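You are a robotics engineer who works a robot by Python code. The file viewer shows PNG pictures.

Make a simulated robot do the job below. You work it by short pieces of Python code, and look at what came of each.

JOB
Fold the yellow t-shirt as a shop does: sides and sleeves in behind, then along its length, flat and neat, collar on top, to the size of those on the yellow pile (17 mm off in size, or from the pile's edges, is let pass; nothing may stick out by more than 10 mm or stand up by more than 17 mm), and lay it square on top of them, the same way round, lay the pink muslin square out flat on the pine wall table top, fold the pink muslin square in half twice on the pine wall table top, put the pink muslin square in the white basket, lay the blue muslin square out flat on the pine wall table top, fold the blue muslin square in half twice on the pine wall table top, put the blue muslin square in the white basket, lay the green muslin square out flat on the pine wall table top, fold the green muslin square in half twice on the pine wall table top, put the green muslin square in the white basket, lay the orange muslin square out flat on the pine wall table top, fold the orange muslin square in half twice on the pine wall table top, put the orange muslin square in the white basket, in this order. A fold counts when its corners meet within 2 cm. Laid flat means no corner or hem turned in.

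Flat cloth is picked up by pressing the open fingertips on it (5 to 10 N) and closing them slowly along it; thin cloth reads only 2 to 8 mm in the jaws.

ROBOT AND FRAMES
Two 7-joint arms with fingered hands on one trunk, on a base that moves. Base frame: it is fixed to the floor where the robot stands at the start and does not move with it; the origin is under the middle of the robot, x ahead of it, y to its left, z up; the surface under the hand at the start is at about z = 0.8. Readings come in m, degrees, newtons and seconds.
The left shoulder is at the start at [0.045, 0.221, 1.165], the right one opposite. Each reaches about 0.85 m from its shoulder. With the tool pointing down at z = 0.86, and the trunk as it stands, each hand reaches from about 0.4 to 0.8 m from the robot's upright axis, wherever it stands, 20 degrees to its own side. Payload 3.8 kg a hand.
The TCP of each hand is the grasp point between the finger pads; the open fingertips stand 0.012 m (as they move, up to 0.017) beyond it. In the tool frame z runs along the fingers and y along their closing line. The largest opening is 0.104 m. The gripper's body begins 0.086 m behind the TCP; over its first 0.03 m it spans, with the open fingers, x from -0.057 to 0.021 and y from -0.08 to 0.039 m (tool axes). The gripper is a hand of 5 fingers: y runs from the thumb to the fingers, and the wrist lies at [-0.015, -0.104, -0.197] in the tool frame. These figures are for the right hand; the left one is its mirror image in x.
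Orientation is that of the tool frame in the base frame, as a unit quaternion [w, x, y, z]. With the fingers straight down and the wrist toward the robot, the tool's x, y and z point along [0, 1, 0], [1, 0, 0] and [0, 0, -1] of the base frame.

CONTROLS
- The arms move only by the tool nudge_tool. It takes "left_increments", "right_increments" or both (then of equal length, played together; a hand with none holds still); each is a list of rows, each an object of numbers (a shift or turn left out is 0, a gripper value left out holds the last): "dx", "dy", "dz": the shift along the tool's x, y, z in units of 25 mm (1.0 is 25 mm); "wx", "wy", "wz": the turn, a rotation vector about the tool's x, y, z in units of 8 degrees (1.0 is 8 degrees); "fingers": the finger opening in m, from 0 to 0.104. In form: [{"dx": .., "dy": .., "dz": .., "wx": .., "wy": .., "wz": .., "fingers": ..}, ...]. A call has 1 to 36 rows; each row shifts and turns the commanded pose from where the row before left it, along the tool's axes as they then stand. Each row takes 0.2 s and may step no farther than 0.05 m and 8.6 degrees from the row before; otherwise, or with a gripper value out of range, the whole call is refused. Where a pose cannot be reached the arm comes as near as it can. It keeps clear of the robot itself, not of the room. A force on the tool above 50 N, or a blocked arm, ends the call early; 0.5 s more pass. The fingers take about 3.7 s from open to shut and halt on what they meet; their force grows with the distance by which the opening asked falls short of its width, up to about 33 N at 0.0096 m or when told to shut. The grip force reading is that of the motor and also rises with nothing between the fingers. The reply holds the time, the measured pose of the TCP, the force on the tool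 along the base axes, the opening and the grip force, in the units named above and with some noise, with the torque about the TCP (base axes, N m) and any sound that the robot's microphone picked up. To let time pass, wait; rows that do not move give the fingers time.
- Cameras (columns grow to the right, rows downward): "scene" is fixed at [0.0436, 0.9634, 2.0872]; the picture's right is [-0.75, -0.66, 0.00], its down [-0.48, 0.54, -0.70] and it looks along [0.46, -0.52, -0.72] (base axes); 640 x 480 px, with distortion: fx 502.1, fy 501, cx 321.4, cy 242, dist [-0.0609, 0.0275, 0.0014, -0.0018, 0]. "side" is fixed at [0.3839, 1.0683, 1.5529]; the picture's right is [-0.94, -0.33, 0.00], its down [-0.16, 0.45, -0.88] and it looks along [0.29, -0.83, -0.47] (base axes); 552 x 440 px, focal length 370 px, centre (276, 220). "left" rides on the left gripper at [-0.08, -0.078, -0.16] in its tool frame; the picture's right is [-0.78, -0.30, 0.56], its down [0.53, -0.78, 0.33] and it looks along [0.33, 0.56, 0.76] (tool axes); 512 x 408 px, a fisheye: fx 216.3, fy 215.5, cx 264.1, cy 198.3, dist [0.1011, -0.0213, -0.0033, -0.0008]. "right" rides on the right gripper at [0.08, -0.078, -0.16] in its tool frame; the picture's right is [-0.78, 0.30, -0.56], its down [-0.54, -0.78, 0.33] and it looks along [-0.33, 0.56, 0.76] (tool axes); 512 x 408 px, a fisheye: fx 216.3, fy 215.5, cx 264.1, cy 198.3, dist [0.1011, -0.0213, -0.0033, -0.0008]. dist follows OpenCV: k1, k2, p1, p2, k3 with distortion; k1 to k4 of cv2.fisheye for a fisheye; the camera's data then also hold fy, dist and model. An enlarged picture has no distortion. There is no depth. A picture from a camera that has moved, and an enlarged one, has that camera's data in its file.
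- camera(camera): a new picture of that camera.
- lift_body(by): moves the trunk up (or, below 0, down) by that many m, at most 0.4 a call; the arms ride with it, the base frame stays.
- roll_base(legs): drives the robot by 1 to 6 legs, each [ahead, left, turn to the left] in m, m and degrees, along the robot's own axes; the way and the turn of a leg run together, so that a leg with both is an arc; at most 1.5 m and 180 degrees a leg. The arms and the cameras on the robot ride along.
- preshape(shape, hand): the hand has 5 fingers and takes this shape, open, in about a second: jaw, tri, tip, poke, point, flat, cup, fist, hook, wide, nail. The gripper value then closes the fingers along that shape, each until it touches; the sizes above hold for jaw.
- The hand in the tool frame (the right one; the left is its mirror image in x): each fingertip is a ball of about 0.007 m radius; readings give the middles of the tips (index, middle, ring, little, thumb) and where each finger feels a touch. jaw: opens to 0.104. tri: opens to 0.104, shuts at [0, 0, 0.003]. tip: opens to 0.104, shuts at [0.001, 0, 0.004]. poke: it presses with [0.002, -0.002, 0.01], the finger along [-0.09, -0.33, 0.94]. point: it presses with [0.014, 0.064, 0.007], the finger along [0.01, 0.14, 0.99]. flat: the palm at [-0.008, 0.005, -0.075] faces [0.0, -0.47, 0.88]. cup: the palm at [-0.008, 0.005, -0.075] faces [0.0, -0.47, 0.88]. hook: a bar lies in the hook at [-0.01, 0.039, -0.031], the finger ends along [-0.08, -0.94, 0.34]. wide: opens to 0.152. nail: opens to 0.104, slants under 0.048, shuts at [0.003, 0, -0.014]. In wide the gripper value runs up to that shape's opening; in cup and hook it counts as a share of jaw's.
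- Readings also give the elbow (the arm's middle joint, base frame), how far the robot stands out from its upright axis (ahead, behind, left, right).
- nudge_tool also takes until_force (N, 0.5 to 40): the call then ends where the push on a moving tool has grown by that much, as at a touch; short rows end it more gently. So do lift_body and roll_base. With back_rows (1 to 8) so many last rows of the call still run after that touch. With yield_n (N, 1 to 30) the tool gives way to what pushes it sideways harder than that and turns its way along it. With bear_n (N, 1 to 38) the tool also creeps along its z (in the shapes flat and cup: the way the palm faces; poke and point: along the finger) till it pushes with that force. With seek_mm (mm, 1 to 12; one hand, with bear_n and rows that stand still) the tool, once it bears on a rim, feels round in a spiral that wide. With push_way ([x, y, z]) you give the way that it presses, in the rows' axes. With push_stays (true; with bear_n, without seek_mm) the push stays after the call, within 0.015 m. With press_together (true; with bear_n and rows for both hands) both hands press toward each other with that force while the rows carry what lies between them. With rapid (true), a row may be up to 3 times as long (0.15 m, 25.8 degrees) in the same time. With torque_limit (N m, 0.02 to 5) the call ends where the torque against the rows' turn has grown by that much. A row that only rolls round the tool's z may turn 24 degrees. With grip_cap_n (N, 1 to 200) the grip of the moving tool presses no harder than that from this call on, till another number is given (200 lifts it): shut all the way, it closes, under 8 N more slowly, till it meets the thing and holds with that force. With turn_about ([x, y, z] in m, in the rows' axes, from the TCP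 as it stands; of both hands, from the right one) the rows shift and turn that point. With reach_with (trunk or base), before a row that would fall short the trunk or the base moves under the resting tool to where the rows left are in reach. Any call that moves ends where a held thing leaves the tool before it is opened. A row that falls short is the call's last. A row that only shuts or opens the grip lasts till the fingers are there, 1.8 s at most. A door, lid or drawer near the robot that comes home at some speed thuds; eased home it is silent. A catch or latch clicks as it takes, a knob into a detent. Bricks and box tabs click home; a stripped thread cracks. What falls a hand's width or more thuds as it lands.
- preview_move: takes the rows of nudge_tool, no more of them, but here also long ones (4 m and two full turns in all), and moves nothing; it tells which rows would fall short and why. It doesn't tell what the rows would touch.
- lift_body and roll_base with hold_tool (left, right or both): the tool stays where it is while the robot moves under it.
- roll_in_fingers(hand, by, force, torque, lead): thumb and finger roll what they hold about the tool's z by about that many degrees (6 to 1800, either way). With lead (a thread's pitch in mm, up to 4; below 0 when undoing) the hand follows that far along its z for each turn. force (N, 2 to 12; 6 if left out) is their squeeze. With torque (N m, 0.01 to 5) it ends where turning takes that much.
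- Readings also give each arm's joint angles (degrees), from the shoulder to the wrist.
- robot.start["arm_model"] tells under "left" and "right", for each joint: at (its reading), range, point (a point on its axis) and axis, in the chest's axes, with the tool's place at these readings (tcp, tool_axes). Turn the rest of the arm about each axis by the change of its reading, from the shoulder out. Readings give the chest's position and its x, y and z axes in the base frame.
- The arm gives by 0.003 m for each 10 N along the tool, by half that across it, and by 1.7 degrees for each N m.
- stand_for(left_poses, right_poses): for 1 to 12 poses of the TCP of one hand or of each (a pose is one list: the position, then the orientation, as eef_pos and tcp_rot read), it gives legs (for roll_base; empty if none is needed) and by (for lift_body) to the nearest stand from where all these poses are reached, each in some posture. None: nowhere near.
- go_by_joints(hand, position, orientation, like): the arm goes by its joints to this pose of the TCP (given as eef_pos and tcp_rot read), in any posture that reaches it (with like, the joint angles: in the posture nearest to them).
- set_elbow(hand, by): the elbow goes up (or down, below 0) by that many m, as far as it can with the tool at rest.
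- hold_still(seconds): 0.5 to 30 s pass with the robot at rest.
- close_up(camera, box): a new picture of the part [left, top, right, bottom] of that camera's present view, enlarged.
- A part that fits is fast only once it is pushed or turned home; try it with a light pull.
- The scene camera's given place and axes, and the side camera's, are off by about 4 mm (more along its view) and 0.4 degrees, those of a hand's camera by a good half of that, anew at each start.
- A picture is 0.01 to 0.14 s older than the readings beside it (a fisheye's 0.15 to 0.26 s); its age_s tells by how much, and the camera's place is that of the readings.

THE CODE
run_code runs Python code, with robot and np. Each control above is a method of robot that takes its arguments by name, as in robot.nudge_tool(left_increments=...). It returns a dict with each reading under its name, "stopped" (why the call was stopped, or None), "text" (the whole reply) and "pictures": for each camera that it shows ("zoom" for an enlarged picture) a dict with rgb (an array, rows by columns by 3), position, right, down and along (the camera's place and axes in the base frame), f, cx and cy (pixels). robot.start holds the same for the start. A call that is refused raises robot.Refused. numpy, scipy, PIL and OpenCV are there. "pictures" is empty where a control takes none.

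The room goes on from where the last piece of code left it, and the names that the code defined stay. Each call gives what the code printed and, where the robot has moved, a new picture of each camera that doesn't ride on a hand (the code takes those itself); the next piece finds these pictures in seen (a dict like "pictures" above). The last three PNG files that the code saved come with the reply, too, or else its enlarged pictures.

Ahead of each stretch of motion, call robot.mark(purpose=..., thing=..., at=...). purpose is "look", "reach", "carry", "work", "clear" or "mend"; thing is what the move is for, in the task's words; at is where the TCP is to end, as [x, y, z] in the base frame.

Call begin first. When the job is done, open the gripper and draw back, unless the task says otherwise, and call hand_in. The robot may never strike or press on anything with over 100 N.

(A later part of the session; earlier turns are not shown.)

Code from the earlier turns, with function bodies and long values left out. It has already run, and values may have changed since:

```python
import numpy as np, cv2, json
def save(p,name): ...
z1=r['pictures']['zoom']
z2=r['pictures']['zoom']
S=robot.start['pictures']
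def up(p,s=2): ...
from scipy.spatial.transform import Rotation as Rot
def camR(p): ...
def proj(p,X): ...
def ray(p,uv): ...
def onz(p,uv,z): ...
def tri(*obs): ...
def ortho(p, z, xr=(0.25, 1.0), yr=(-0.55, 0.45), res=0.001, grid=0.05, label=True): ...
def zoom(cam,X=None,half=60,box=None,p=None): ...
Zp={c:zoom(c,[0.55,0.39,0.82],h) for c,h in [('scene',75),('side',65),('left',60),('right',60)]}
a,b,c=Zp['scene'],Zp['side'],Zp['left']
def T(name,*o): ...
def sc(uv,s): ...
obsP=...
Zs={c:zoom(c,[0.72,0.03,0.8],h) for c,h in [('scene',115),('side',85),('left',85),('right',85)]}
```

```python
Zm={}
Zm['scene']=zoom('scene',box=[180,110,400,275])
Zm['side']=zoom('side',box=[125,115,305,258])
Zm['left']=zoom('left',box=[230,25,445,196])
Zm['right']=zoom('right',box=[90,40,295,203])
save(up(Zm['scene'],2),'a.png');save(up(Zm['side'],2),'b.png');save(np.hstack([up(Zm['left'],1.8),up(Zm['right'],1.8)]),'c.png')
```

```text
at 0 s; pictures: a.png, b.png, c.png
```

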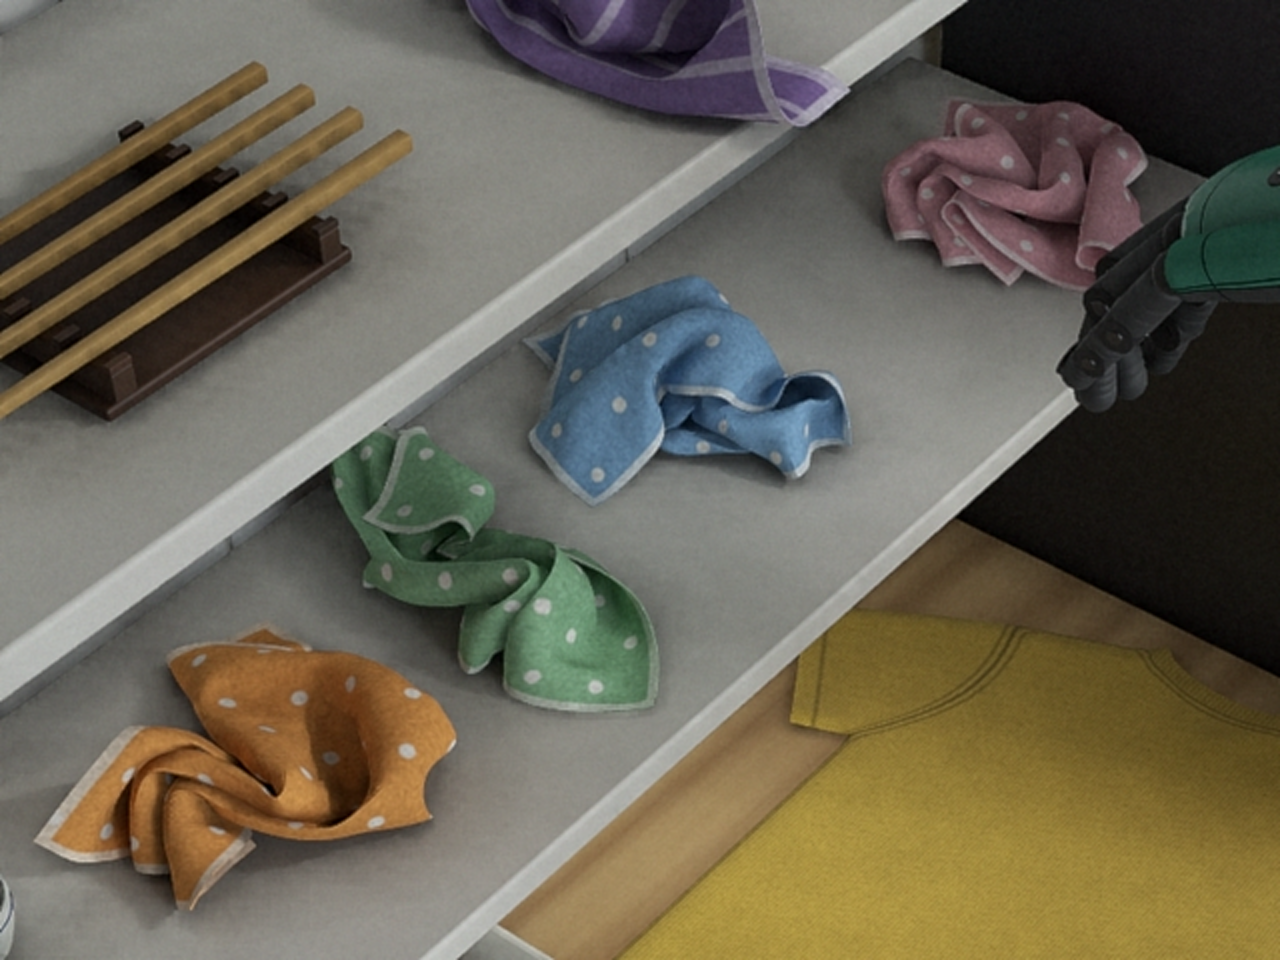

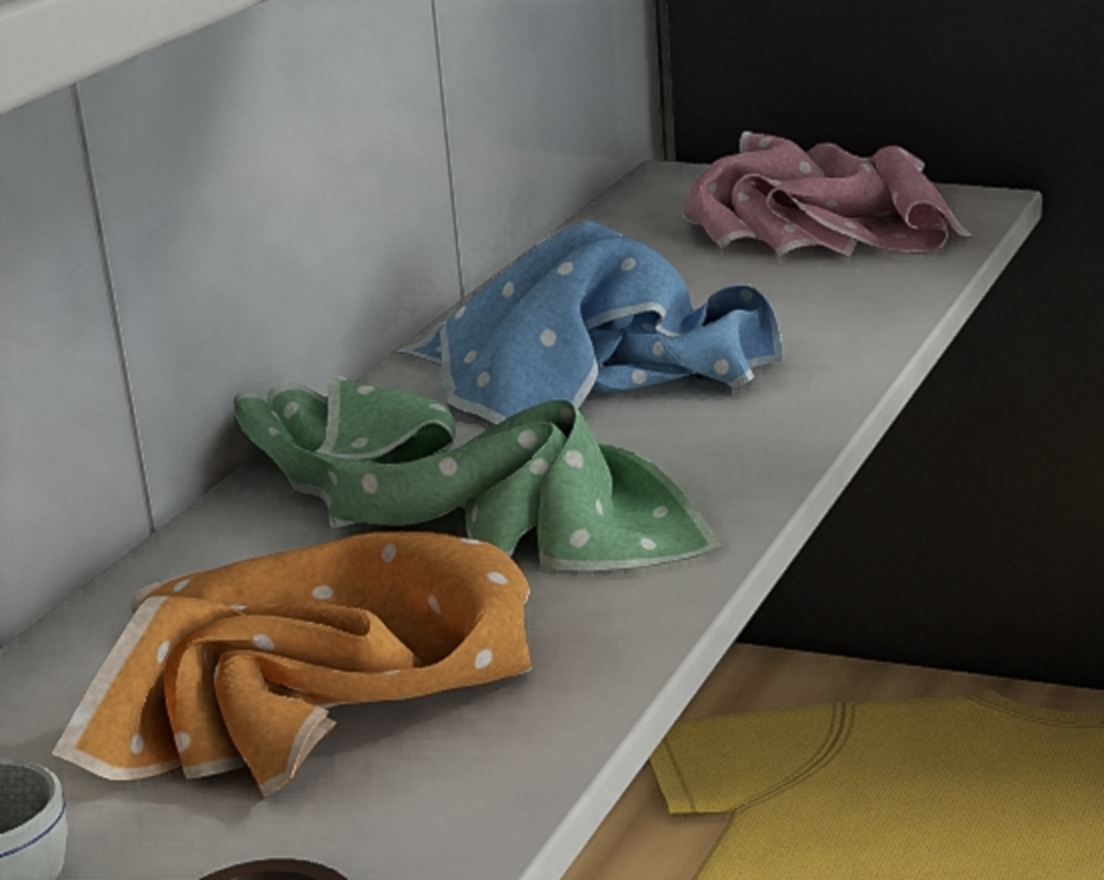

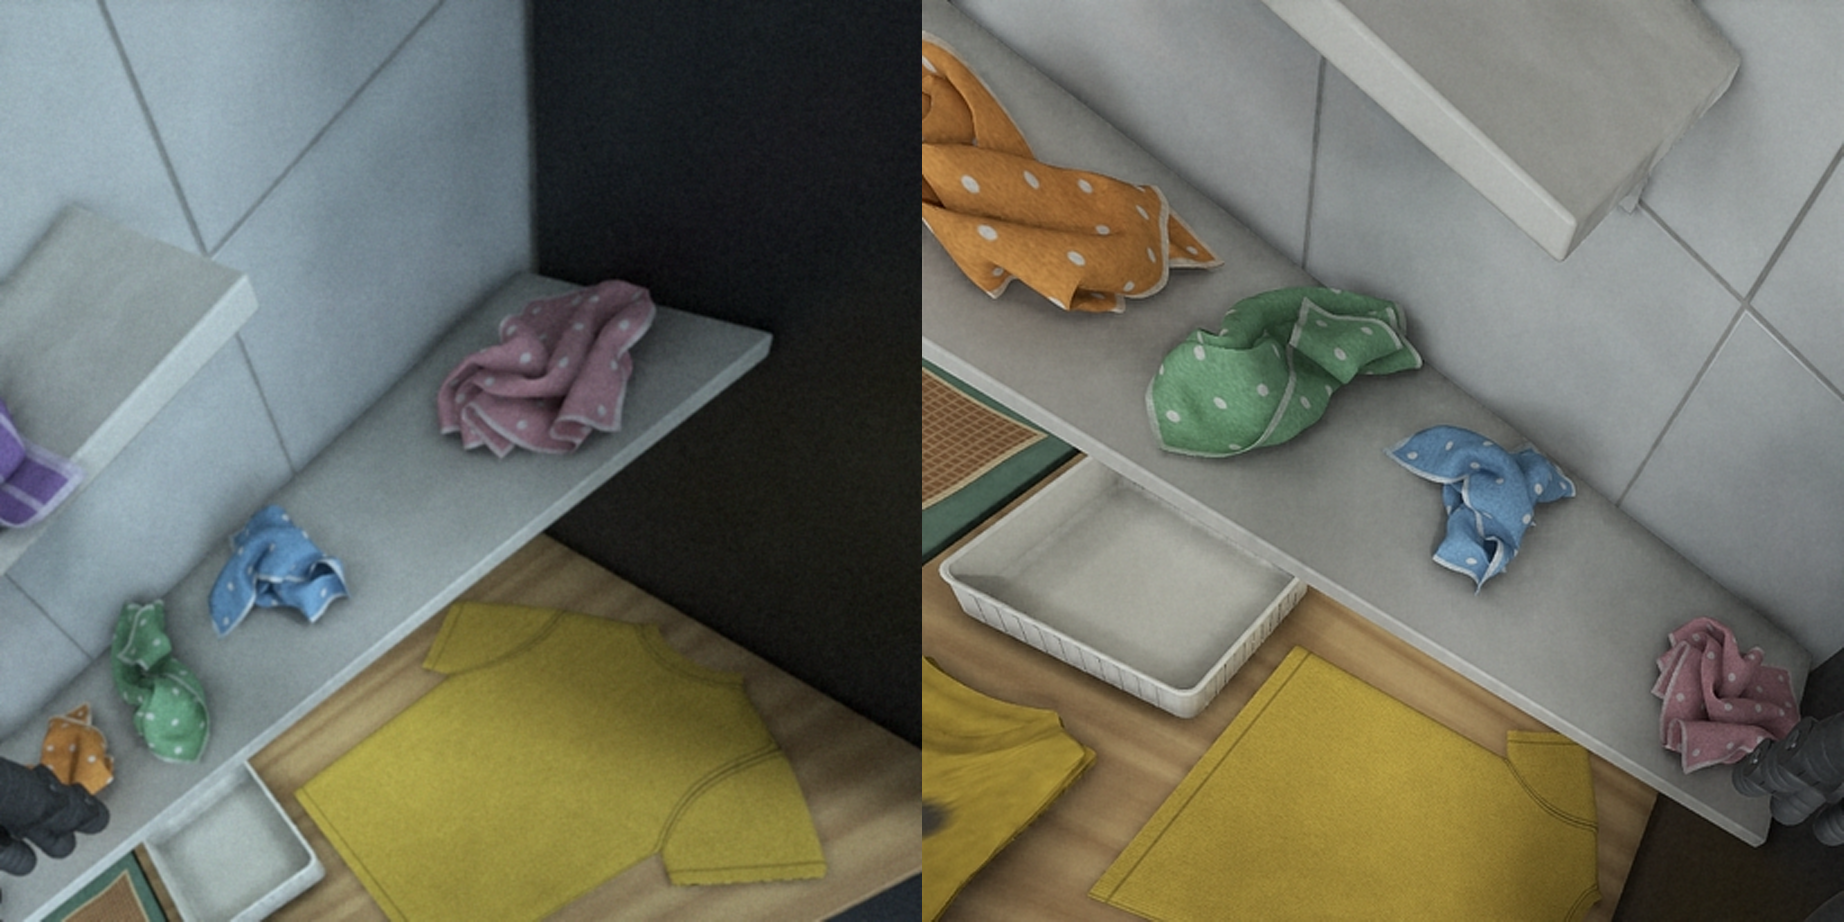

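```python
from scipy.optimize import least_squares
OBS={}  # name -> list of (cam, pic, uv)
def add(name,cam,pic,uv,s=1,off=0):
    OBS.setdefault(name,[]).append((cam,pic,sc((uv[0]-off,uv[1]),s)))
for k,v in obsP.items():
    if k in('shL','shR','botR','botL'): continue
    add(k,'scene',Zp['scene'],v[0],1.5);add(k,'side',Zp['side'],v[1],2);add(k,'left',Zp['left'],v[2],1.5)
sh={'hemN':[(684,860),(816,755),(217,626),(869,419)],'hemF':[None,None,(65,432),(1100,145)],
'slNT':[(1122,569),(1070,388),(622,519),(1221,669)],'slNB':[(968,614),(957,461),(461,529),(1150,572)],
'apN':[(926,574),(888,438),(448,494),(1186,540)],'slFB':[(428,321),(243,354),(200,300),(1333,239)],
'apF':[(484,334),(311,351),None,(1331,269)],'colN':[(925,317),(745,245),(537,311),(1405,510)],
'colF':[(787,252),(580,225),(445,256),(1437,424)],'tabNR':[(1265,464),None,None,(1337,744)],
'shN':[(1001,410),(868,294),(576,387),(1343,566)],'shF':[(644,231),(426,237),(348,242),(1430,345)]}
for k,v in sh.items():
    for cam,uv,s,off in zip(['scene','side','left','right'],v,[2,2,1.5,1.5],[0,0,0,768]):
        if uv: add(k,cam,Zs[cam],uv,s,off)
m={'gc':[(655,706),(719,545),(198,761),(1163,449)],'gd1':[(596,687),(648,544),(178,749),(1172,416)],'gd2':[(533,677),(579,538),(150,745),None],
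'bc':[(593,504),None,(220,637),(1385,452)],'shelfC':[None,(1036,191),(769,335),None],'shelfB':[(909,57),(647,160),(527,270),None],
'oc':[(36,841),(53,752),None,None],'pd':[(1007,161),(803,167),(525,357),None],'bd':[(619,405),(547,338),(237,592),None]}
for k,v in m.items():
    for cam,uv,s,off in zip(['scene','side','left','right'],v,[2,2,1.8,1.8],[0,0,0,922]):
        if uv: add(k,cam,Zm[cam],uv,s,off)
def corr(p,c):
    q=dict(p); R=Rot.from_rotvec(c[3:]).as_matrix()
    q['position']=np.asarray(p['position'])+c[:3]
    for k in('right','down','along'): q[k]=R@np.asarray(p[k])
    return q
cams=['scene','side','left','right']; names=list(OBS)
X0=np.array([tri(*[(p,uv) for _,p,uv in OBS[n]])[0] for n in names])
sig={'scene':(0.004,0.4),'side':(0.004,0.4),'left':(0.0035,0.3),'right':(0.0035,0.3)}
flat=['hemN','hemF','slNT','slNB','apN','slFB','apF','colN','colF','shN','shF','hem']
def res(x):
    C=x[:24].reshape(4,6); X=x[24:].reshape(-1,3); r=[]
    for i,c in enumerate(cams): r+=list(C[i,:3]/sig[c][0])+list(np.degrees(C[i,3:])/sig[c][1])
    for j,n in enumerate(names):
        for cam,p,uv in OBS[n]:
            r+=list((proj(corr(p,C[cams.index(cam)]),X[j])-uv)/1.0)
    zs=np.array([X[names.index(n),2] for n in flat]); r+=list((zs-zs.mean())/0.001)
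    return np.array(r)
o=least_squares(res,np.r_[np.zeros(24),X0.ravel()],loss='soft_l1')
C=o.x[:24].reshape(4,6); XP=dict(zip(names,o.x[24:].reshape(-1,3)))
print(C[:,:3],np.degrees(C[:,3:]))
for n in names: print(n,XP[n],[np.round(proj(corr(p,C[cams.index(cam)]),XP[n])-uv,1).tolist() for cam,p,uv in OBS[n]])
```

```text
[[ 0.0046  0.0023  0.0005]
 [ 0.0012 -0.0009 -0.0019]
 [-0.0003 -0.001  -0.0005]
 [-0.0052  0.0001  0.0016]] [[-0.1563  0.0253  0.2041]
 [ 0.035   0.0307  0.2145]
 [ 0.247   0.0725  0.0927]
 [-0.1285  0.2856  0.1852]]
nose [0.4666 0.3811 0.836 ] [[0.4, -0.3], [-0.1, 0.3], [-0.3, -0.0]]
eyeR [0.4881 0.3638 0.8369] [[0.2, 0.9], [-0.4, -0.5], [0.0, -0.1]]
eyeL [0.4847 0.4026 0.8382] [[0.4, -0.0], [-0.2, 0.1], [-0.2, 0.0]]
colR [0.6561 0.3485 0.8313] [[0.1, 0.1], [0.1, 0.0], [-0.2, -0.2]]
colL [0.6464 0.448  0.8312] [[0.2, -0.5], [-0.2, 0.3], [-0.1, 0.4]]
hem [0.5327 0.2341 0.804 ] [[-1.5, 0.0], [0.5, -0.0], [0.6, -0.1]]
hemN [0.533  0.2331 0.8037] [[-0.7, -0.1], [-0.0, -0.5], [-0.9, 1.6], [0.3, 1.2]]
hemF [0.8624 0.2585 0.8039] [[-0.2, 0.3], [0.2, 0.1]]
slNT [ 0.4664 -0.1118  0.8031] [[0.4, -1.3], [0.1, -0.5], [-0.1, 0.0], [-1.3, -0.3]]
slNB [ 0.515  -0.0154  0.8046] [[-1.0, 0.7], [-1.5, 0.2], [1.9, 0.4], [0.2, 0.7]]
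apN [ 0.5526 -0.0271  0.8037] [[-0.3, -0.6], [0.6, -0.1], [-0.9, 0.3], [0.3, 0.5]]
slFB [0.9216 0.0147 0.8044] [[0.0, 0.1], [-0.8, 0.3], [0.7, 0.4], [0.2, 0.5]]
apF [ 0.8859 -0.0016  0.8042] [[0.6, 0.0], [-0.6, 0.3], [0.0, 0.2]]
colN [ 0.6788 -0.207   0.8037] [[0.2, 1.0], [1.2, -0.2], [-0.3, -1.5], [0.1, -1.5]]
colF [ 0.7857 -0.1974  0.8037] [[0.1, 0.1], [-0.3, -0.6], [0.5, 0.2], [-0.6, -0.5]]
tabNR [ 0.4462 -0.2467  0.7999] [[0.1, 0.0], [-0.0, -0.1]]
shN [ 0.5942 -0.1727  0.8037] [[1.2, -0.4], [0.9, 0.3], [-2.6, -2.4], [-0.2, -0.0]]
shF [ 0.8711 -0.1481  0.8041] [[-0.3, 0.1], [-0.2, 0.1], [0.6, 0.5], [0.3, 0.1]]
gc [0.7461 0.2994 1.1433] [[-0.3, -1.1], [0.0, 0.3], [0.9, 0.1], [-0.5, 0.1]]
gd1 [0.7724 0.3116 1.1455] [[-0.2, 0.3], [0.1, -0.2], [0.8, 0.2], [0.2, -0.4]]
gd2 [0.7918 0.3335 1.1552] [[-0.8, 0.3], [0.3, -0.3], [0.9, -0.2]]
bc [0.8686 0.2171 1.1426] [[0.1, 0.2], [0.5, 0.1], [0.3, -0.7]]
shelfC [ 0.768  -0.2207  1.1414] [[0.0, 0.0], [-0.0, -0.0]]
shelfB [ 1.0217 -0.207   1.1389] [[1.4, -0.4], [-0.1, 0.7], [-2.3, -0.3]]
oc [0.8725 0.5544 1.1631] [[-0.2, -0.1], [0.1, 0.1]]
pd [ 0.8763 -0.115   1.1755] [[-1.0, 0.3], [0.1, -0.4], [0.9, 0.1]]
bd [0.8863 0.1784 1.1732] [[0.2, 0.1], [0.2, 0.5], [-2.0, -4.0]]
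at 0 s; pictures: none, as the robot has not moved
```

```python
CC={c:C[i].copy() for i,c in enumerate(cams)}
TH=np.radians(4.35); RT=Rot.from_rotvec([0,0,TH]).as_matrix()
def t2b(p): return np.asarray(p,float)@RT.T
def b2t(p): return np.asarray(p,float)@RT
for n in names: print(n,b2t(XP[n]))
def toT(p):
    q=dict(p)
    for k in('position','right','down','along'): q[k]=b2t(p[k])
    return q
# hand camera corrections in the camera's own axes
HC={}
for c in('left','right'):
    Rc=camR(S[c]); HC[c]=np.r_[Rc@CC[c][:3]*0.5,Rc@CC[c][3:]*0.7]
def fix(cam,p,start=False):
    if cam in('scene','side') or start: return toT(corr(p,CC[cam]))
    Rc=camR(p); return toT(corr(p,np.r_[HC[cam][:3]@Rc,HC[cam][3:]@Rc]))
print(camR(Zs['left']),camR(S['left']))
ST={c:fix(c,S[c],True) for c in cams}
print('slFT',onz(fix('left',Zs['left'],True),sc((233,234),1.5),0.804))
f1=zoom('scene',box=[380,250,580,400]); f2=zoom('side',box=[290,180,552,400]); f3=zoom('right',box=[40,250,260,408])
save(up(f1,1.5),'a.png');save(up(f2,2),'b.png');save(up(f3,2),'c.png')
```

```text
nose [0.4942 0.3447 0.836 ]
eyeR [0.5143 0.3257 0.8369]
eyeL [0.5139 0.3647 0.8382]
colR [0.6806 0.2977 0.8313]
colL [0.6785 0.3977 0.8312]
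hem [0.5489 0.193  0.804 ]
hemN [0.5492 0.192  0.8037]
hemF [0.8795 0.1923 0.8039]
slNT [ 0.4566 -0.1469  0.8031]
slNB [ 0.5124 -0.0544  0.8046]
apN [ 0.5489 -0.069   0.8037]
slFB [ 0.9201 -0.0552  0.8044]
apF [ 0.8832 -0.0688  0.8042]
colN [ 0.6612 -0.2579  0.8037]
colF [ 0.7685 -0.2564  0.8037]
tabNR [ 0.4262 -0.2798  0.7999]
shN [ 0.5794 -0.2173  0.8037]
shF [ 0.8573 -0.2138  0.8041]
gc [0.7667 0.2419 1.1433]
gd1 [0.7938 0.2521 1.1455]
gd2 [0.8148 0.2725 1.1552]
bc [0.8826 0.1506 1.1426]
shelfC [ 0.7491 -0.2783  1.1414]
shelfB [ 1.0031 -0.2839  1.1389]
oc [0.9121 0.4866 1.1631]
pd [ 0.865  -0.1811  1.1755]
bd [0.8973 0.1107 1.1732]
[[-0.2949 -0.7818 -0.5493]
 [-0.777   0.5308 -0.3384]
 [ 0.5562  0.327  -0.764 ]] [[-0.2949 -0.7818 -0.5493]
 [-0.777   0.5308 -0.3384]
 [ 0.5562  0.327  -0.764 ]]
slFT [ 0.9768 -0.1447  0.804 ]
at 0 s; pictures: a.png, b.png, c.png
```

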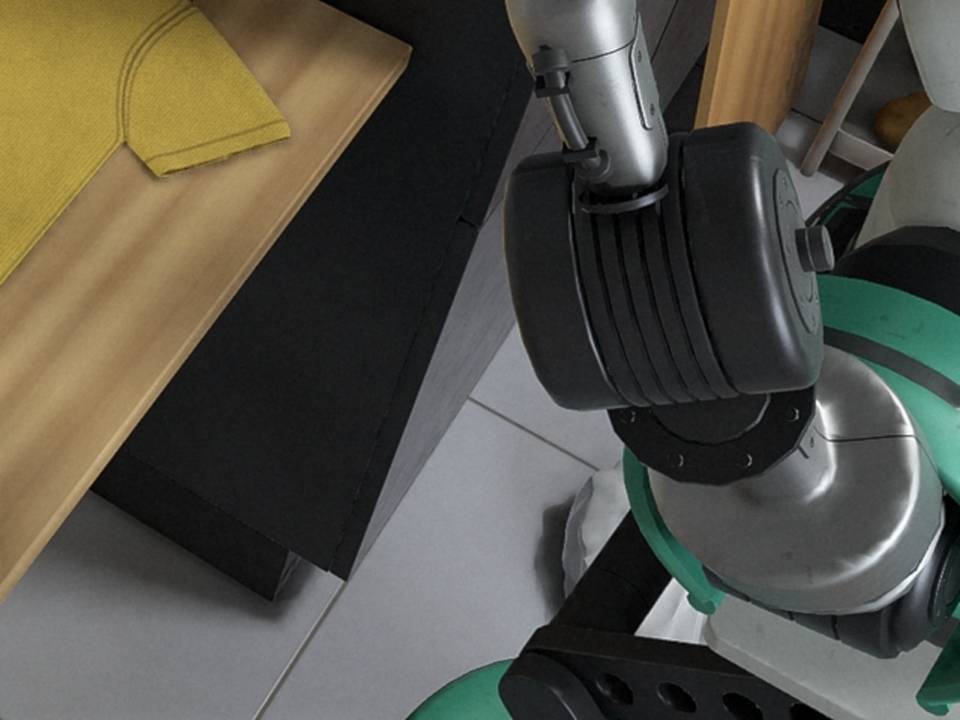

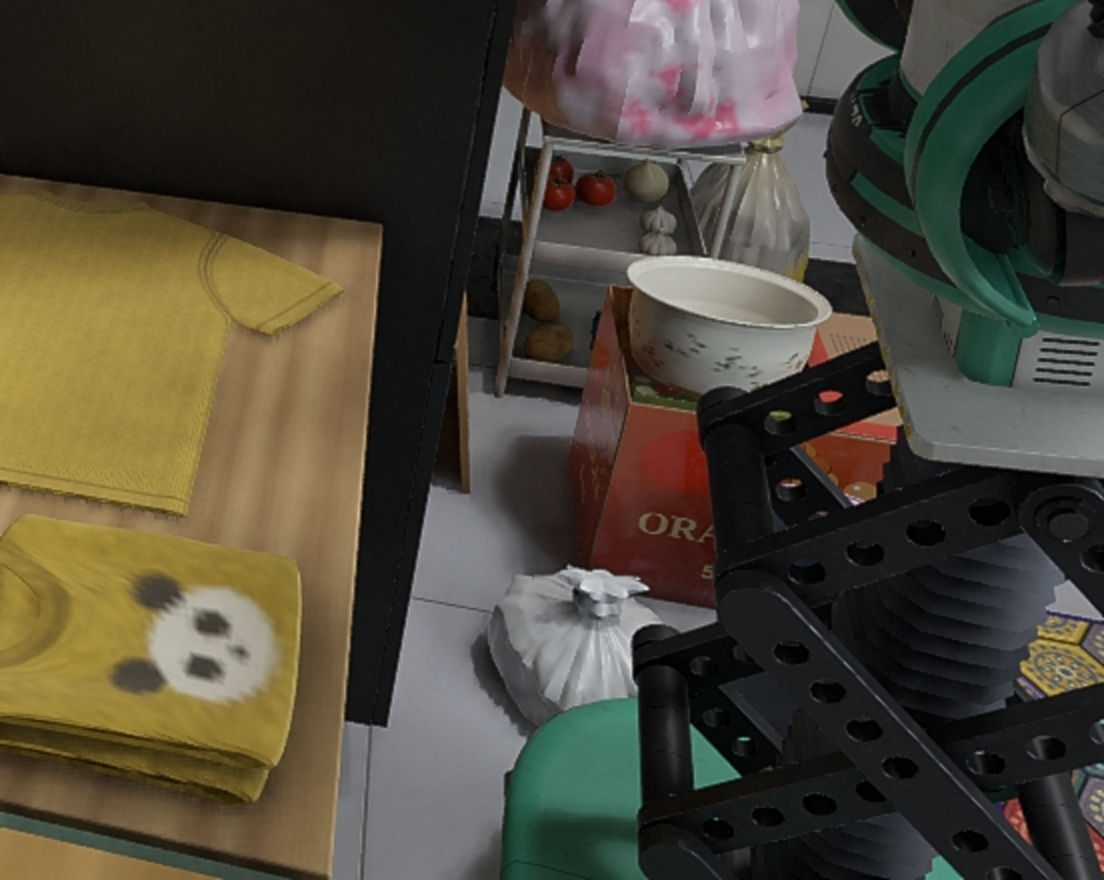

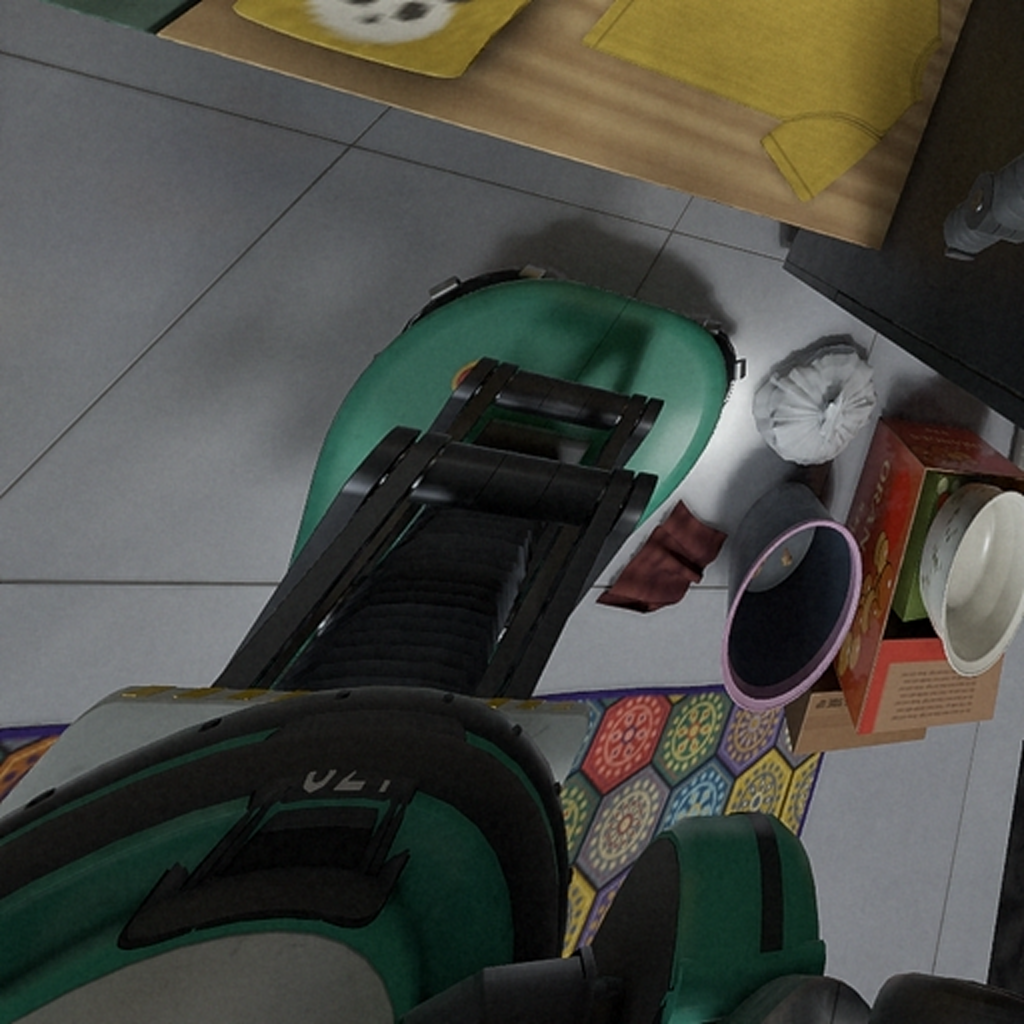

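```python
F1,F2,F3=fix('scene',f1),fix('side',f2),fix('right',f3,True)
T('fridge bottom front corner',(F1,sc((347,580),1.5)),(F2,sc((388,725),2)),(F3,sc((784,267),2)))
T('fridge door split',(F1,sc((481,227),1.5)),(F2,sc((448,363),2)))
T('platform corner L',(F1,sc((706,635),1.5)),(F2,sc((918,452),2)))
T('platform corner L',(F3,sc((115,692),2)),(F2,sc((918,452),2)))
T('scissor top',(F3,sc((405,440),2)),(F2,sc((745,600),2)))
T('fridge top',(ST['right'],(880/2,92/2)),(ST['right'],(880/2+.01,92/2))) if 0 else None
def onplane(p,uv,ax,val):
    d=ray(p,uv);o=p['position'];return o+d*(val-o[ax])/d[ax]
print('fridge top back', onplane(ST['right'],(440,46),1,-0.3))
r=robot.preview_move(right_increments=[{'dz':20,'dy':4}],left_increments=[{'dz':20,'dy':4}])
print(r)
def Q(Rm): 
    q=Rot.from_matrix(Rm).as_quat(); return [q[3],q[0],q[1],q[2]]
def Rq(q): return Rot.from_quat([q[1],q[2],q[3],q[0]]).as_matrix()
R0=np.array([[0,1,0],[1,0,0],[0,0,-1.]]).T
def ori(yaw=0,tilt=0,roll=0):
    # table frame. yaw about z (left +), tilt>0: fingers point ahead, roll>0: fingers point to the left
    return Rot.from_euler('z',yaw,degrees=True).as_matrix()@Rot.from_euler('x',roll,degrees=True).as_matrix()@Rot.from_euler('y',-tilt,degrees=True).as_matrix()@R0
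print(ori(0,30)[:,2],ori(0,0,30)[:,2])
def pose_b(p,R): return list(t2b(p))+Q(RT@R)
print(robot.stand_for(left_poses=[pose_b([0.865,0.17,0.81],ori()),pose_b([0.56,0.17,0.81],ori())],right_poses=[pose_b([0.95,-0.13,0.81],ori()),pose_b([0.48,-0.13,0.81],ori())]))
print(robot.stand_for(left_poses=[pose_b([0.865,0.17,0.81],ori())],right_poses=[pose_b([0.95,-0.13,0.81],ori())]))
```

```text
fridge bottom front corner [ 0.3388 -0.2923  0.1041] [array([-0.3, -1. ]), array([-0.7,  0.3]), array([-0.3,  0.6])]
fridge door split [ 0.3396 -0.3005  0.6332] [array([-0.5, -1.1]), array([0.6, 0.5])]
platform corner L [0.078  0.1315 0.916 ] [array([0.1, 0.2]), array([-0.1, -0.1])]
platform corner L [0.0786 0.1325 0.9164] [array([-0.4,  0.4]), array([-0.3,  0. ])]
scissor top [0.1462 0.1035 0.7389] [array([-3. ,  3.7]), array([-4.1, -0.1])]
fridge top back [ 1.0012 -0.3     1.7018]
{'stopped': None, 'text': 'every row is in reach\nleft fingertips at the last pose, as now bent (base frame): [[0.599, 0.28, 0.962], [0.6, 0.297, 0.961], [0.601, 0.314, 0.965], [0.598, 0.329, 0.984], [0.482, 0.286, 0.963]]\nright fingertips at the last pose, as now bent (base frame): [[0.658, -0.048, 0.954], [0.659, -0.065, 0.953], [0.659, -0.082, 0.957], [0.657, -0.097, 0.976], [0.541, -0.053, 0.954]]', 'every row is in reach': '', 'left fingertips at the last pose, as now bent (base frame)': [[0.599, 0.28, 0.962], [0.6, 0.297, 0.961], [0.601, 0.314, 0.965], [0.598, 0.329, 0.984], [0.482, 0.286, 0.963]], 'right fingertips at the last pose, as now bent (base frame)': [[0.658, -0.048, 0.954], [0.659, -0.065, 0.953], [0.659, -0.082, 0.957], [0.657, -0.097, 0.976], [0.541, -0.053, 0.954]], 'pictures': {}}
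[ 0.5    0.    -0.866] [ 0.     0.5   -0.866]
{'stopped': None, 'text': 'legs: None\nby: None', 'legs': None, 'by': None, 'pictures': {}}
{'stopped': None, 'text': 'legs: [[0.3, 0.075, 0.0]]\nby: -0.1', 'legs': [[0.3, 0.075, 0.0]], 'by': -0.1, 'pictures': {}}
at 0 s; pictures: scene, side
```

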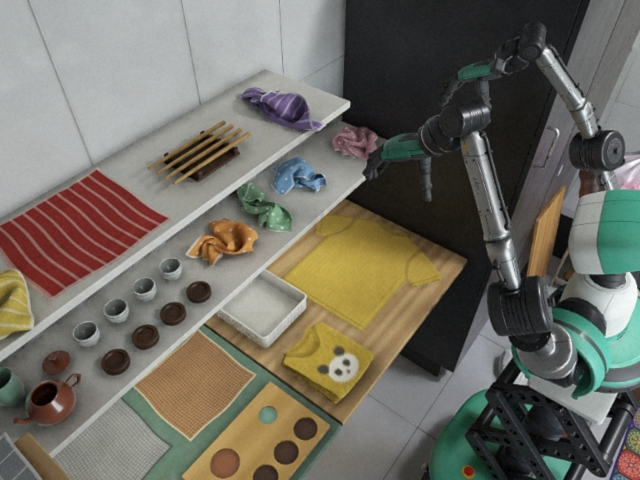

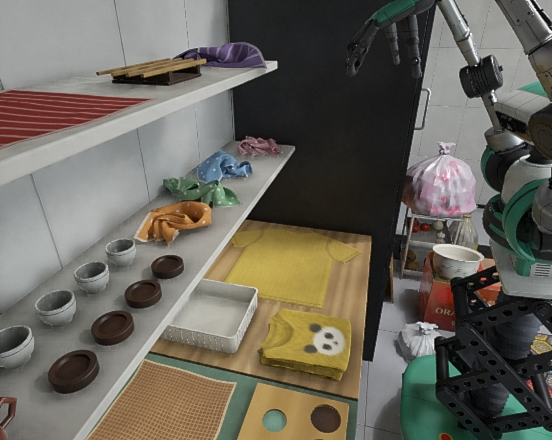

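```python
AM=robot.start['arm_model']
def fk(h,q):
    m=AM[h]; R=np.eye(3); t=np.zeros(3); pts=[]; axs=[]
    for i in range(7):
        p=np.array(m['point'][i]); a=np.array(m['axis'][i]); a=a/np.linalg.norm(a)
        pts.append(R@p+t); axs.append(R@a)
        Ri=Rot.from_rotvec(a*np.radians(q[i]-m['at'][i])).as_matrix()
        t=R@(p-Ri@p)+t; R=R@Ri
    U,_,Vt=np.linalg.svd(np.array(m['tool_axes']).T)
    return R@np.array(m['tcp'])+t, R@(U@Vt), np.array(pts), np.array(axs)
def chestT(a,b,z=1.17,yaw=0,pitch=7):
    return np.array([a+0.0057,b,z]), Rot.from_euler('ZY',[yaw,pitch],degrees=True).as_matrix()
def chest_now(r): return b2t(r['chest position']), RT.T@np.array(r['chest axes']).T
def fkT(h,q,ch):
    p,R,pts,ax=fk(h,q); return ch[1]@p+ch[0], ch[1]@R, pts@ch[1].T+ch[0]
def swivel(h,pts):
    S_,E,W=pts[1],pts[3],pts[5]; n=(W-S_)/np.linalg.norm(W-S_); e=E-S_; e=e-n*(e@n)
    dn=np.array([0,0,-1.]); dn=dn-n*(dn@n); dn/=np.linalg.norm(dn); out=np.cross(n,dn)*(1 if h=='left' else -1)
    return np.degrees(np.arctan2(e@out,e@dn))
def ik(h,p,R,ch,sw=None,q0=None):
    rg=np.array(AM[h]['range'])
    if q0 is None: q0=np.array([20,20,0,70,0,-40,0.])
    def f(q):
        pp,RR,pts=fkT(h,q,ch)
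        r=list((pp-p)*1000)+list(np.degrees(Rot.from_matrix(RR@R.T).as_rotvec())*2)
        r+= [(swivel(h,pts)-sw)*0.05] if sw is not None else list((q-q0)*0.002)
        return r
    o=least_squares(f,np.clip(q0,rg[:,0]+.1,rg[:,1]-.1),bounds=(rg[:,0],rg[:,1]),max_nfev=100)
    return o.x,np.linalg.norm(o.fun[:6])
ch=chest_now(robot.start)
for h in('left','right'):
    p,R,pts=fkT(h,robot.start[h+'_joint angles'],ch); print(t2b(p),t2b(pts[3]),swivel(h,pts))
    p,R,pts,ax=fk(h,np.zeros(7)); print('zero',p,R,pts,ax)
Pz=fix('scene',Zp['scene']);Pl=fix('left',Zp['left'],True);Ps=fix('side',Zp['side'])
save(np.hstack([ortho(p,0.833,(0.40,0.72),(0.2,0.5),0.0005,0.02) for p in(Pz,Pl,Ps)]),'a.png')
save(np.hstack([ortho(p,0.86,(0.68,1.0),(0.15,0.5),0.0006,0.02) for p in(fix('scene',Zs['scene']),fix('right',Zm['right'],True),fix('side',z2))]),'b.png')
```

```text
[0.4408 0.2914 1.4654] [0.1351 0.3615 1.4068] 99.3900682153112
zero [ 0.0045  0.2061 -0.8401] [[ 0.0001  0.7987 -0.6017]
 [ 1.     -0.0001  0.0002]
 [ 0.0001 -0.6017 -0.7987]] [[ 0.0397  0.152   0.0002]
 [ 0.0397  0.221   0.0003]
 [ 0.0397  0.221  -0.0873]
 [ 0.0693  0.2211 -0.2917]
 [ 0.0397  0.2211 -0.3966]
 [ 0.0397  0.2211 -0.6197]
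 [ 0.0397  0.2211 -0.6748]] [[ 0.     -1.     -0.0001]
 [ 1.     -0.      0.0001]
 [-0.     -0.0001  1.    ]
 [-0.0001 -1.     -0.0001]
 [-0.0001 -0.0001  1.    ]
 [-0.0001 -1.     -0.0001]
 [-0.0002 -0.0001  1.    ]]
[ 0.4973 -0.0538  1.4562] [ 0.2056 -0.1878  1.4088] 123.65075188128861
zero [ 0.0048 -0.2062 -0.8402] [[ 0.0001  0.7988 -0.6016]
 [ 1.     -0.0001  0.    ]
 [-0.0001 -0.6016 -0.7988]] [[ 0.0397 -0.1522  0.0002]
 [ 0.0397 -0.2212  0.0002]
 [ 0.0397 -0.2212 -0.0874]
 [ 0.0694 -0.2212 -0.2918]
 [ 0.0398 -0.2212 -0.3968]
 [ 0.0399 -0.2212 -0.6198]
 [ 0.04   -0.2212 -0.6748]] [[ 0.     -1.     -0.0001]
 [-1.     -0.     -0.0002]
 [ 0.0003  0.0001 -1.    ]
 [ 0.     -1.     -0.    ]
 [ 0.0004 -0.     -1.    ]
 [-0.0001 -1.      0.    ]
 [ 0.0003  0.     -1.    ]]
at 0 s; pictures: a.png, b.png
```

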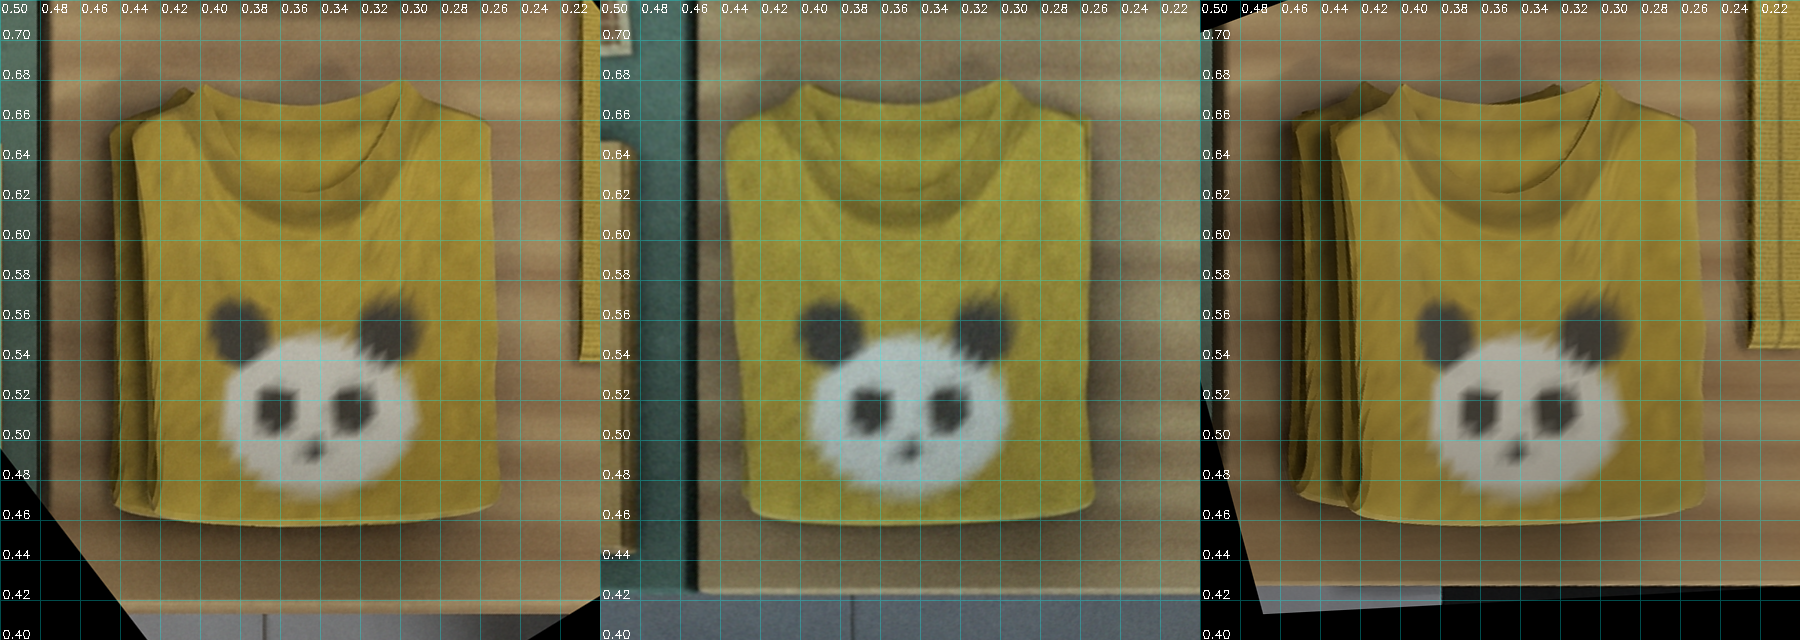

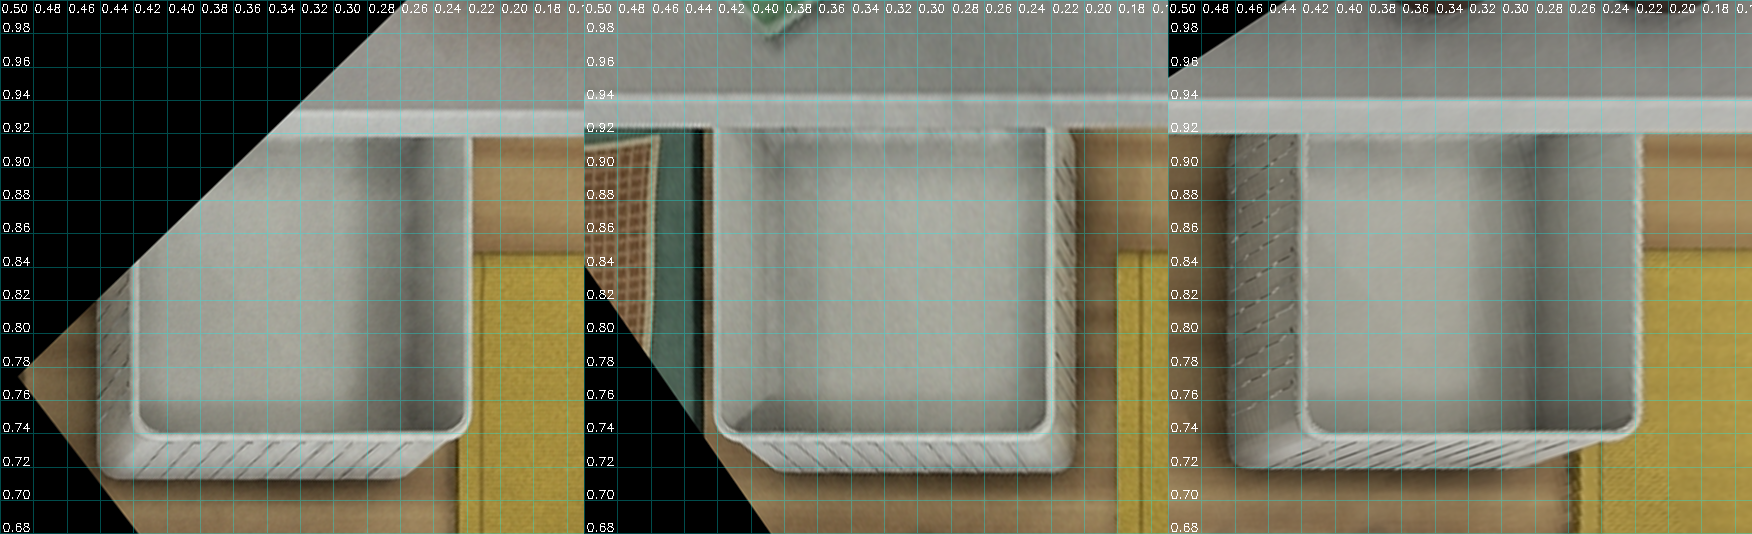

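```python
def show(h,p,R,ch,sws=(0,25,50,80)):
    for sw in sws:
        q,e=ik(h,np.array(p),R,ch,sw)
        _,_,pts=fkT(h,q,ch)
        print(h,p,'sw%.0f'%swivel(h,pts),'err%.1f'%e,q.round(0),'E',pts[3].round(3),'W',pts[5].round(3))
ch=chestT(0.2,0.10,1.12)
show('right',[0.93,-0.13,0.81],ori(0,10),ch)
show('right',[0.66,-0.13,0.83],ori(0,30),ch)
show('left',[0.865,0.15,0.81],ori(0,0),ch)
show('left',[0.74,0.15,0.83],ori(0,30),ch)
ch=chestT(0.05,0.10,1.12)
show('right',[0.49,-0.13,0.81],ori(0,10),ch)
show('right',[0.77,-0.13,0.83],ori(0,-25),ch)
show('left',[0.565,0.15,0.81],ori(0,10),ch)
show('left',[0.69,0.15,0.83],ori(0,-25),ch)
```

```text
right [0.93, -0.13, 0.81] sw0 err0.0 [ 51.   2.   2.  62.   2. -59.  -3.] E [ 0.469 -0.131  0.926] W [ 0.793 -0.145  0.986]
right [0.93, -0.13, 0.81] sw25 err0.0 [ 53.  15. -20.  62.  17. -57.  11.] E [ 0.47  -0.187  0.938] W [ 0.793 -0.145  0.986]
right [0.93, -0.13, 0.81] sw50 err0.0 [ 61.  26. -43.  62.  31. -52.  25.] E [ 0.476 -0.233  0.972] W [ 0.793 -0.145  0.986]
right [0.93, -0.13, 0.81] sw80 err0.0 [ 77.  34. -77.  62.  47. -43.  40.] E [ 0.489 -0.263  1.033] W [ 0.793 -0.145  0.986]
right [0.66, -0.13, 0.83] sw0 err0.0 [-15.  -2.   6. 138.   7. -49.  -7.] E [ 0.164 -0.113  0.833] W [ 0.471 -0.145  0.948]
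right [0.66, -0.13, 0.83] sw25 err0.0 [-16.  22.  -1. 138.  -1. -48.  22.] E [ 0.167 -0.23   0.854] W [ 0.471 -0.145  0.948]
right [0.66, -0.13, 0.83] sw50 err0.0 [-14.  46.  -8. 138.  -8. -49.  52.] E [ 0.2   -0.329  0.913] W [ 0.471 -0.145  0.949]
right [0.66, -0.13, 0.83] sw80 err0.0 [  7.  74. -34. 138. -15. -55.  85.] E [ 0.27  -0.397  1.017] W [ 0.471 -0.145  0.949]
left [0.865, 0.15, 0.81] sw0 err0.0 [ 49. -11. -12.  67. -10. -75.  16.] E [0.456 0.257 0.922] W [0.761 0.165 1.007]
left [0.865, 0.15, 0.81] sw25 err0.0 [ 54.   2. -32.  67.   7. -75.  30.] E [0.477 0.316 0.935] W [0.761 0.165 1.007]
left [0.865, 0.15, 0.81] sw50 err0.0 [ 64.  13. -54.  67.  25. -71.  43.] E [0.498 0.361 0.973] W [0.761 0.165 1.007]
left [0.865, 0.15, 0.81] sw80 err0.0 [ 81.  19. -83.  67.  45. -62.  57.] E [0.521 0.388 1.04 ] W [0.761 0.165 1.007]
left [0.74, 0.15, 0.83] sw-0 err0.0 [  9.  -1. -27. 116. -30. -57.  29.] E [0.279 0.304 0.825] W [0.551 0.165 0.949]
left [0.74, 0.15, 0.83] sw25 err0.0 [ 21.  18. -41. 116. -25. -66.  49.] E [0.335 0.391 0.845] W [0.551 0.165 0.949]
left [0.74, 0.15, 0.83] sw50 err0.0 [ 40.  32. -60. 116. -17. -73.  69.] E [0.398 0.453 0.903] W [0.551 0.165 0.949]
left [0.74, 0.15, 0.83] sw80 err0.0 [ 71.  38. -93. 116.  -5. -78.  93.] E [0.468 0.478 1.007] W [0.551 0.165 0.949]
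right [0.49, -0.13, 0.81] sw-0 err0.0 [ -4.  -1.   5. 136.   4. -78.  -4.] E [ 0.068 -0.119  0.823] W [ 0.353 -0.145  0.986]
right [0.49, -0.13, 0.81] sw25 err0.0 [ -5.  23.  -1. 136.  11. -75.  18.] E [ 0.069 -0.235  0.846] W [ 0.353 -0.145  0.986]
right [0.49, -0.13, 0.81] sw50 err0.0 [ -2.  47. -10. 136.  16. -70.  40.] E [ 0.092 -0.331  0.911] W [ 0.353 -0.145  0.986]
right [0.49, -0.13, 0.81] sw80 err0.0 [ 22.  74. -40. 136.  19. -62.  68.] E [ 0.144 -0.396  1.025] W [ 0.353 -0.145  0.986]
right [0.77, -0.13, 0.83] sw-0 err20.5 [ 85.   2.  -2.  11.   3. -68.  -1.] E [ 0.387 -0.131  1.084] W [ 0.714 -0.143  1.049]
right [0.77, -0.13, 0.83] sw25 err20.5 [ 86.   5. -27.  11.  26. -68.   1.] E [ 0.387 -0.131  1.084] W [ 0.714 -0.143  1.049]
right [0.77, -0.13, 0.83] sw43 err20.5 [ 87.   6. -44.  11.  43. -67.   2.] E [ 0.387 -0.132  1.084] W [ 0.714 -0.143  1.049]
right [0.77, -0.13, 0.83] sw61 err20.5 [ 88.   7. -61.  11.  59. -66.   4.] E [ 0.387 -0.132  1.084] W [ 0.714 -0.143  1.049]
left [0.565, 0.15, 0.81] sw-0 err0.0 [ 15.  -4. -25. 114. -18. -79.  21.] E [0.164 0.289 0.832] W [0.428 0.165 0.986]
left [0.565, 0.15, 0.81] sw25 err0.0 [ 27.  15. -38. 114.  -6. -84.  41.] E [0.214 0.378 0.854] W [0.428 0.165 0.986]
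left [0.565, 0.15, 0.81] sw50 err0.0 [ 44.  30. -57. 114.   7. -83.  61.] E [0.269 0.444 0.914] W [0.428 0.165 0.986]
left [0.565, 0.15, 0.81] sw80 err0.0 [ 74.  38. -89. 114.  22. -77.  84.] E [0.325 0.476 1.021] W [0.428 0.165 0.986]
left [0.69, 0.15, 0.83] sw-0 err0.0 [ 71. -14.  -6.  37.  -3. -90.  15.] E [0.362 0.25  1.018] W [0.679 0.165 1.053]
left [0.69, 0.15, 0.83] sw25 err0.0 [ 74.  -6. -30.  37.  21. -89.  22.] E [0.37  0.277 1.024] W [0.679 0.165 1.053]
left [0.69, 0.15, 0.83] sw50 err0.0 [ 79.   0. -53.  37.  44. -85.  28.] E [0.378 0.3   1.042] W [0.679 0.165 1.053]
left [0.69, 0.15, 0.83] sw80 err0.0 [ 88.   4. -82.  37.  72. -77.  33.] E [0.385 0.313 1.074] W [0.679 0.165 1.053]
at 0 s; pictures: none, as the robot has not moved
```

```python
ch=chest_now(robot.start)
# base move planned: (da,db,yaw 4.35). Ready poses given relative to the robot
chF=chestT(0.12,0.11,1.17)
def rel(p,R):  # pose wanted after the base move -> same arm pose before it
    Rr=ch[1]@chF[1].T
    return Rr@(np.array(p)-chF[0])+ch[0], Rr@R
tg={'left':([0.58,0.155,0.93],ori(0,0),30),'right':([0.52,-0.135,0.93],ori(0,0),15)}
QR={}
for h,(p,R,sw) in tg.items():
    q,e=ik(h,np.array(p),R,chF,sw); QR[h]=q; print(h,q.round(0),e,rel(p,R)[0])
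    q0=np.array(robot.start[h+'_joint angles'])
    for s in np.linspace(0,1,9):
        pp,RR,pts=fkT(h,q0+(q-q0)*s,ch); print('  ',pp.round(2),'E',pts[3].round(2),'W',pts[5].round(2),RR[:,2].round(2))
T('handle',(ST['scene'],(557,131)),(ST['side'],(430,90)))
```

```text
left [  37.   15.  -40.  122.    8. -107.   44.] 4.724848509125711e-13 [0.4622 0.0101 0.93  ]
   [0.46 0.26 1.47] E [0.16 0.35 1.41] W [0.36 0.28 1.66] [ 0.   -0.01 -1.  ]
   [0.46 0.43 1.39] E [0.14 0.42 1.36] W [0.37 0.41 1.6 ] [-0.07 -0.02 -1.  ]
   [0.44 0.54 1.27] E [0.12 0.47 1.3 ] W [0.38 0.51 1.49] [-0.2  -0.06 -0.98]
   [0.42 0.59 1.13] E [0.11 0.5  1.21] W [0.4  0.56 1.35] [-0.35 -0.1  -0.93]
   [0.42 0.56 1.  ] E [0.12 0.5  1.13] W [0.43 0.53 1.22] [-0.48 -0.1  -0.87]
   [0.44 0.47 0.89] E [0.14 0.47 1.05] W [0.46 0.44 1.11] [-0.53 -0.03 -0.85]
   [0.46 0.34 0.84] E [0.17 0.42 0.98] W [0.47 0.3  1.06] [-0.47  0.06 -0.88]
   [0.48 0.17 0.85] E [0.2  0.35 0.94] W [0.44 0.15 1.07] [-0.28  0.1  -0.96]
   [0.46 0.01 0.93] E [0.23 0.26 0.93] W [0.36 0.03 1.13] [ 0. -0. -1.]
right [   7.   15.    6.  143.   16. -106.    9.] 4.4947435557649615e-13 [ 0.3803 -0.2746  0.93  ]
   [ 0.49 -0.09  1.46] E [ 0.19 -0.2   1.41] W [ 0.39 -0.1   1.65] [ 0.01  0.   -1.  ]
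   [ 0.53 -0.05  1.31] E [ 0.25 -0.22  1.35] W [ 0.48 -0.05  1.52] [-0.23 -0.16 -0.96]
   [ 0.53 -0.01  1.19] E [ 0.3  -0.23  1.28] W [ 0.5  -0.01  1.41] [-0.31 -0.26 -0.92]
   [0.5  0.01 1.11] E [ 0.32 -0.25  1.19] W [ 0.49 -0.01  1.34] [-0.3  -0.24 -0.92]
   [0.49 0.02 1.07] E [ 0.31 -0.26  1.1 ] W [ 0.48 -0.04  1.28] [-0.26 -0.13 -0.96]
   [ 0.48 -0.01  1.03] E [ 0.28 -0.27  1.02] W [ 0.45 -0.09  1.24] [-0.2   0.03 -0.98]
   [ 0.47 -0.07  1.  ] E [ 0.22 -0.28  0.95] W [ 0.41 -0.17  1.19] [-0.12  0.15 -0.98]
   [ 0.45 -0.17  0.96] E [ 0.14 -0.29  0.9 ] W [ 0.35 -0.23  1.15] [-0.03  0.14 -0.99]
   [ 0.38 -0.27  0.93] E [ 0.05 -0.3   0.88] W [ 0.27 -0.28  1.13] [ 0. -0. -1.]
handle [ 0.3077 -0.324   1.3515] [array([0.3, 0.4]), array([-0.3, -0.2])]
at 0 s; pictures: none, as the robot has not moved
```

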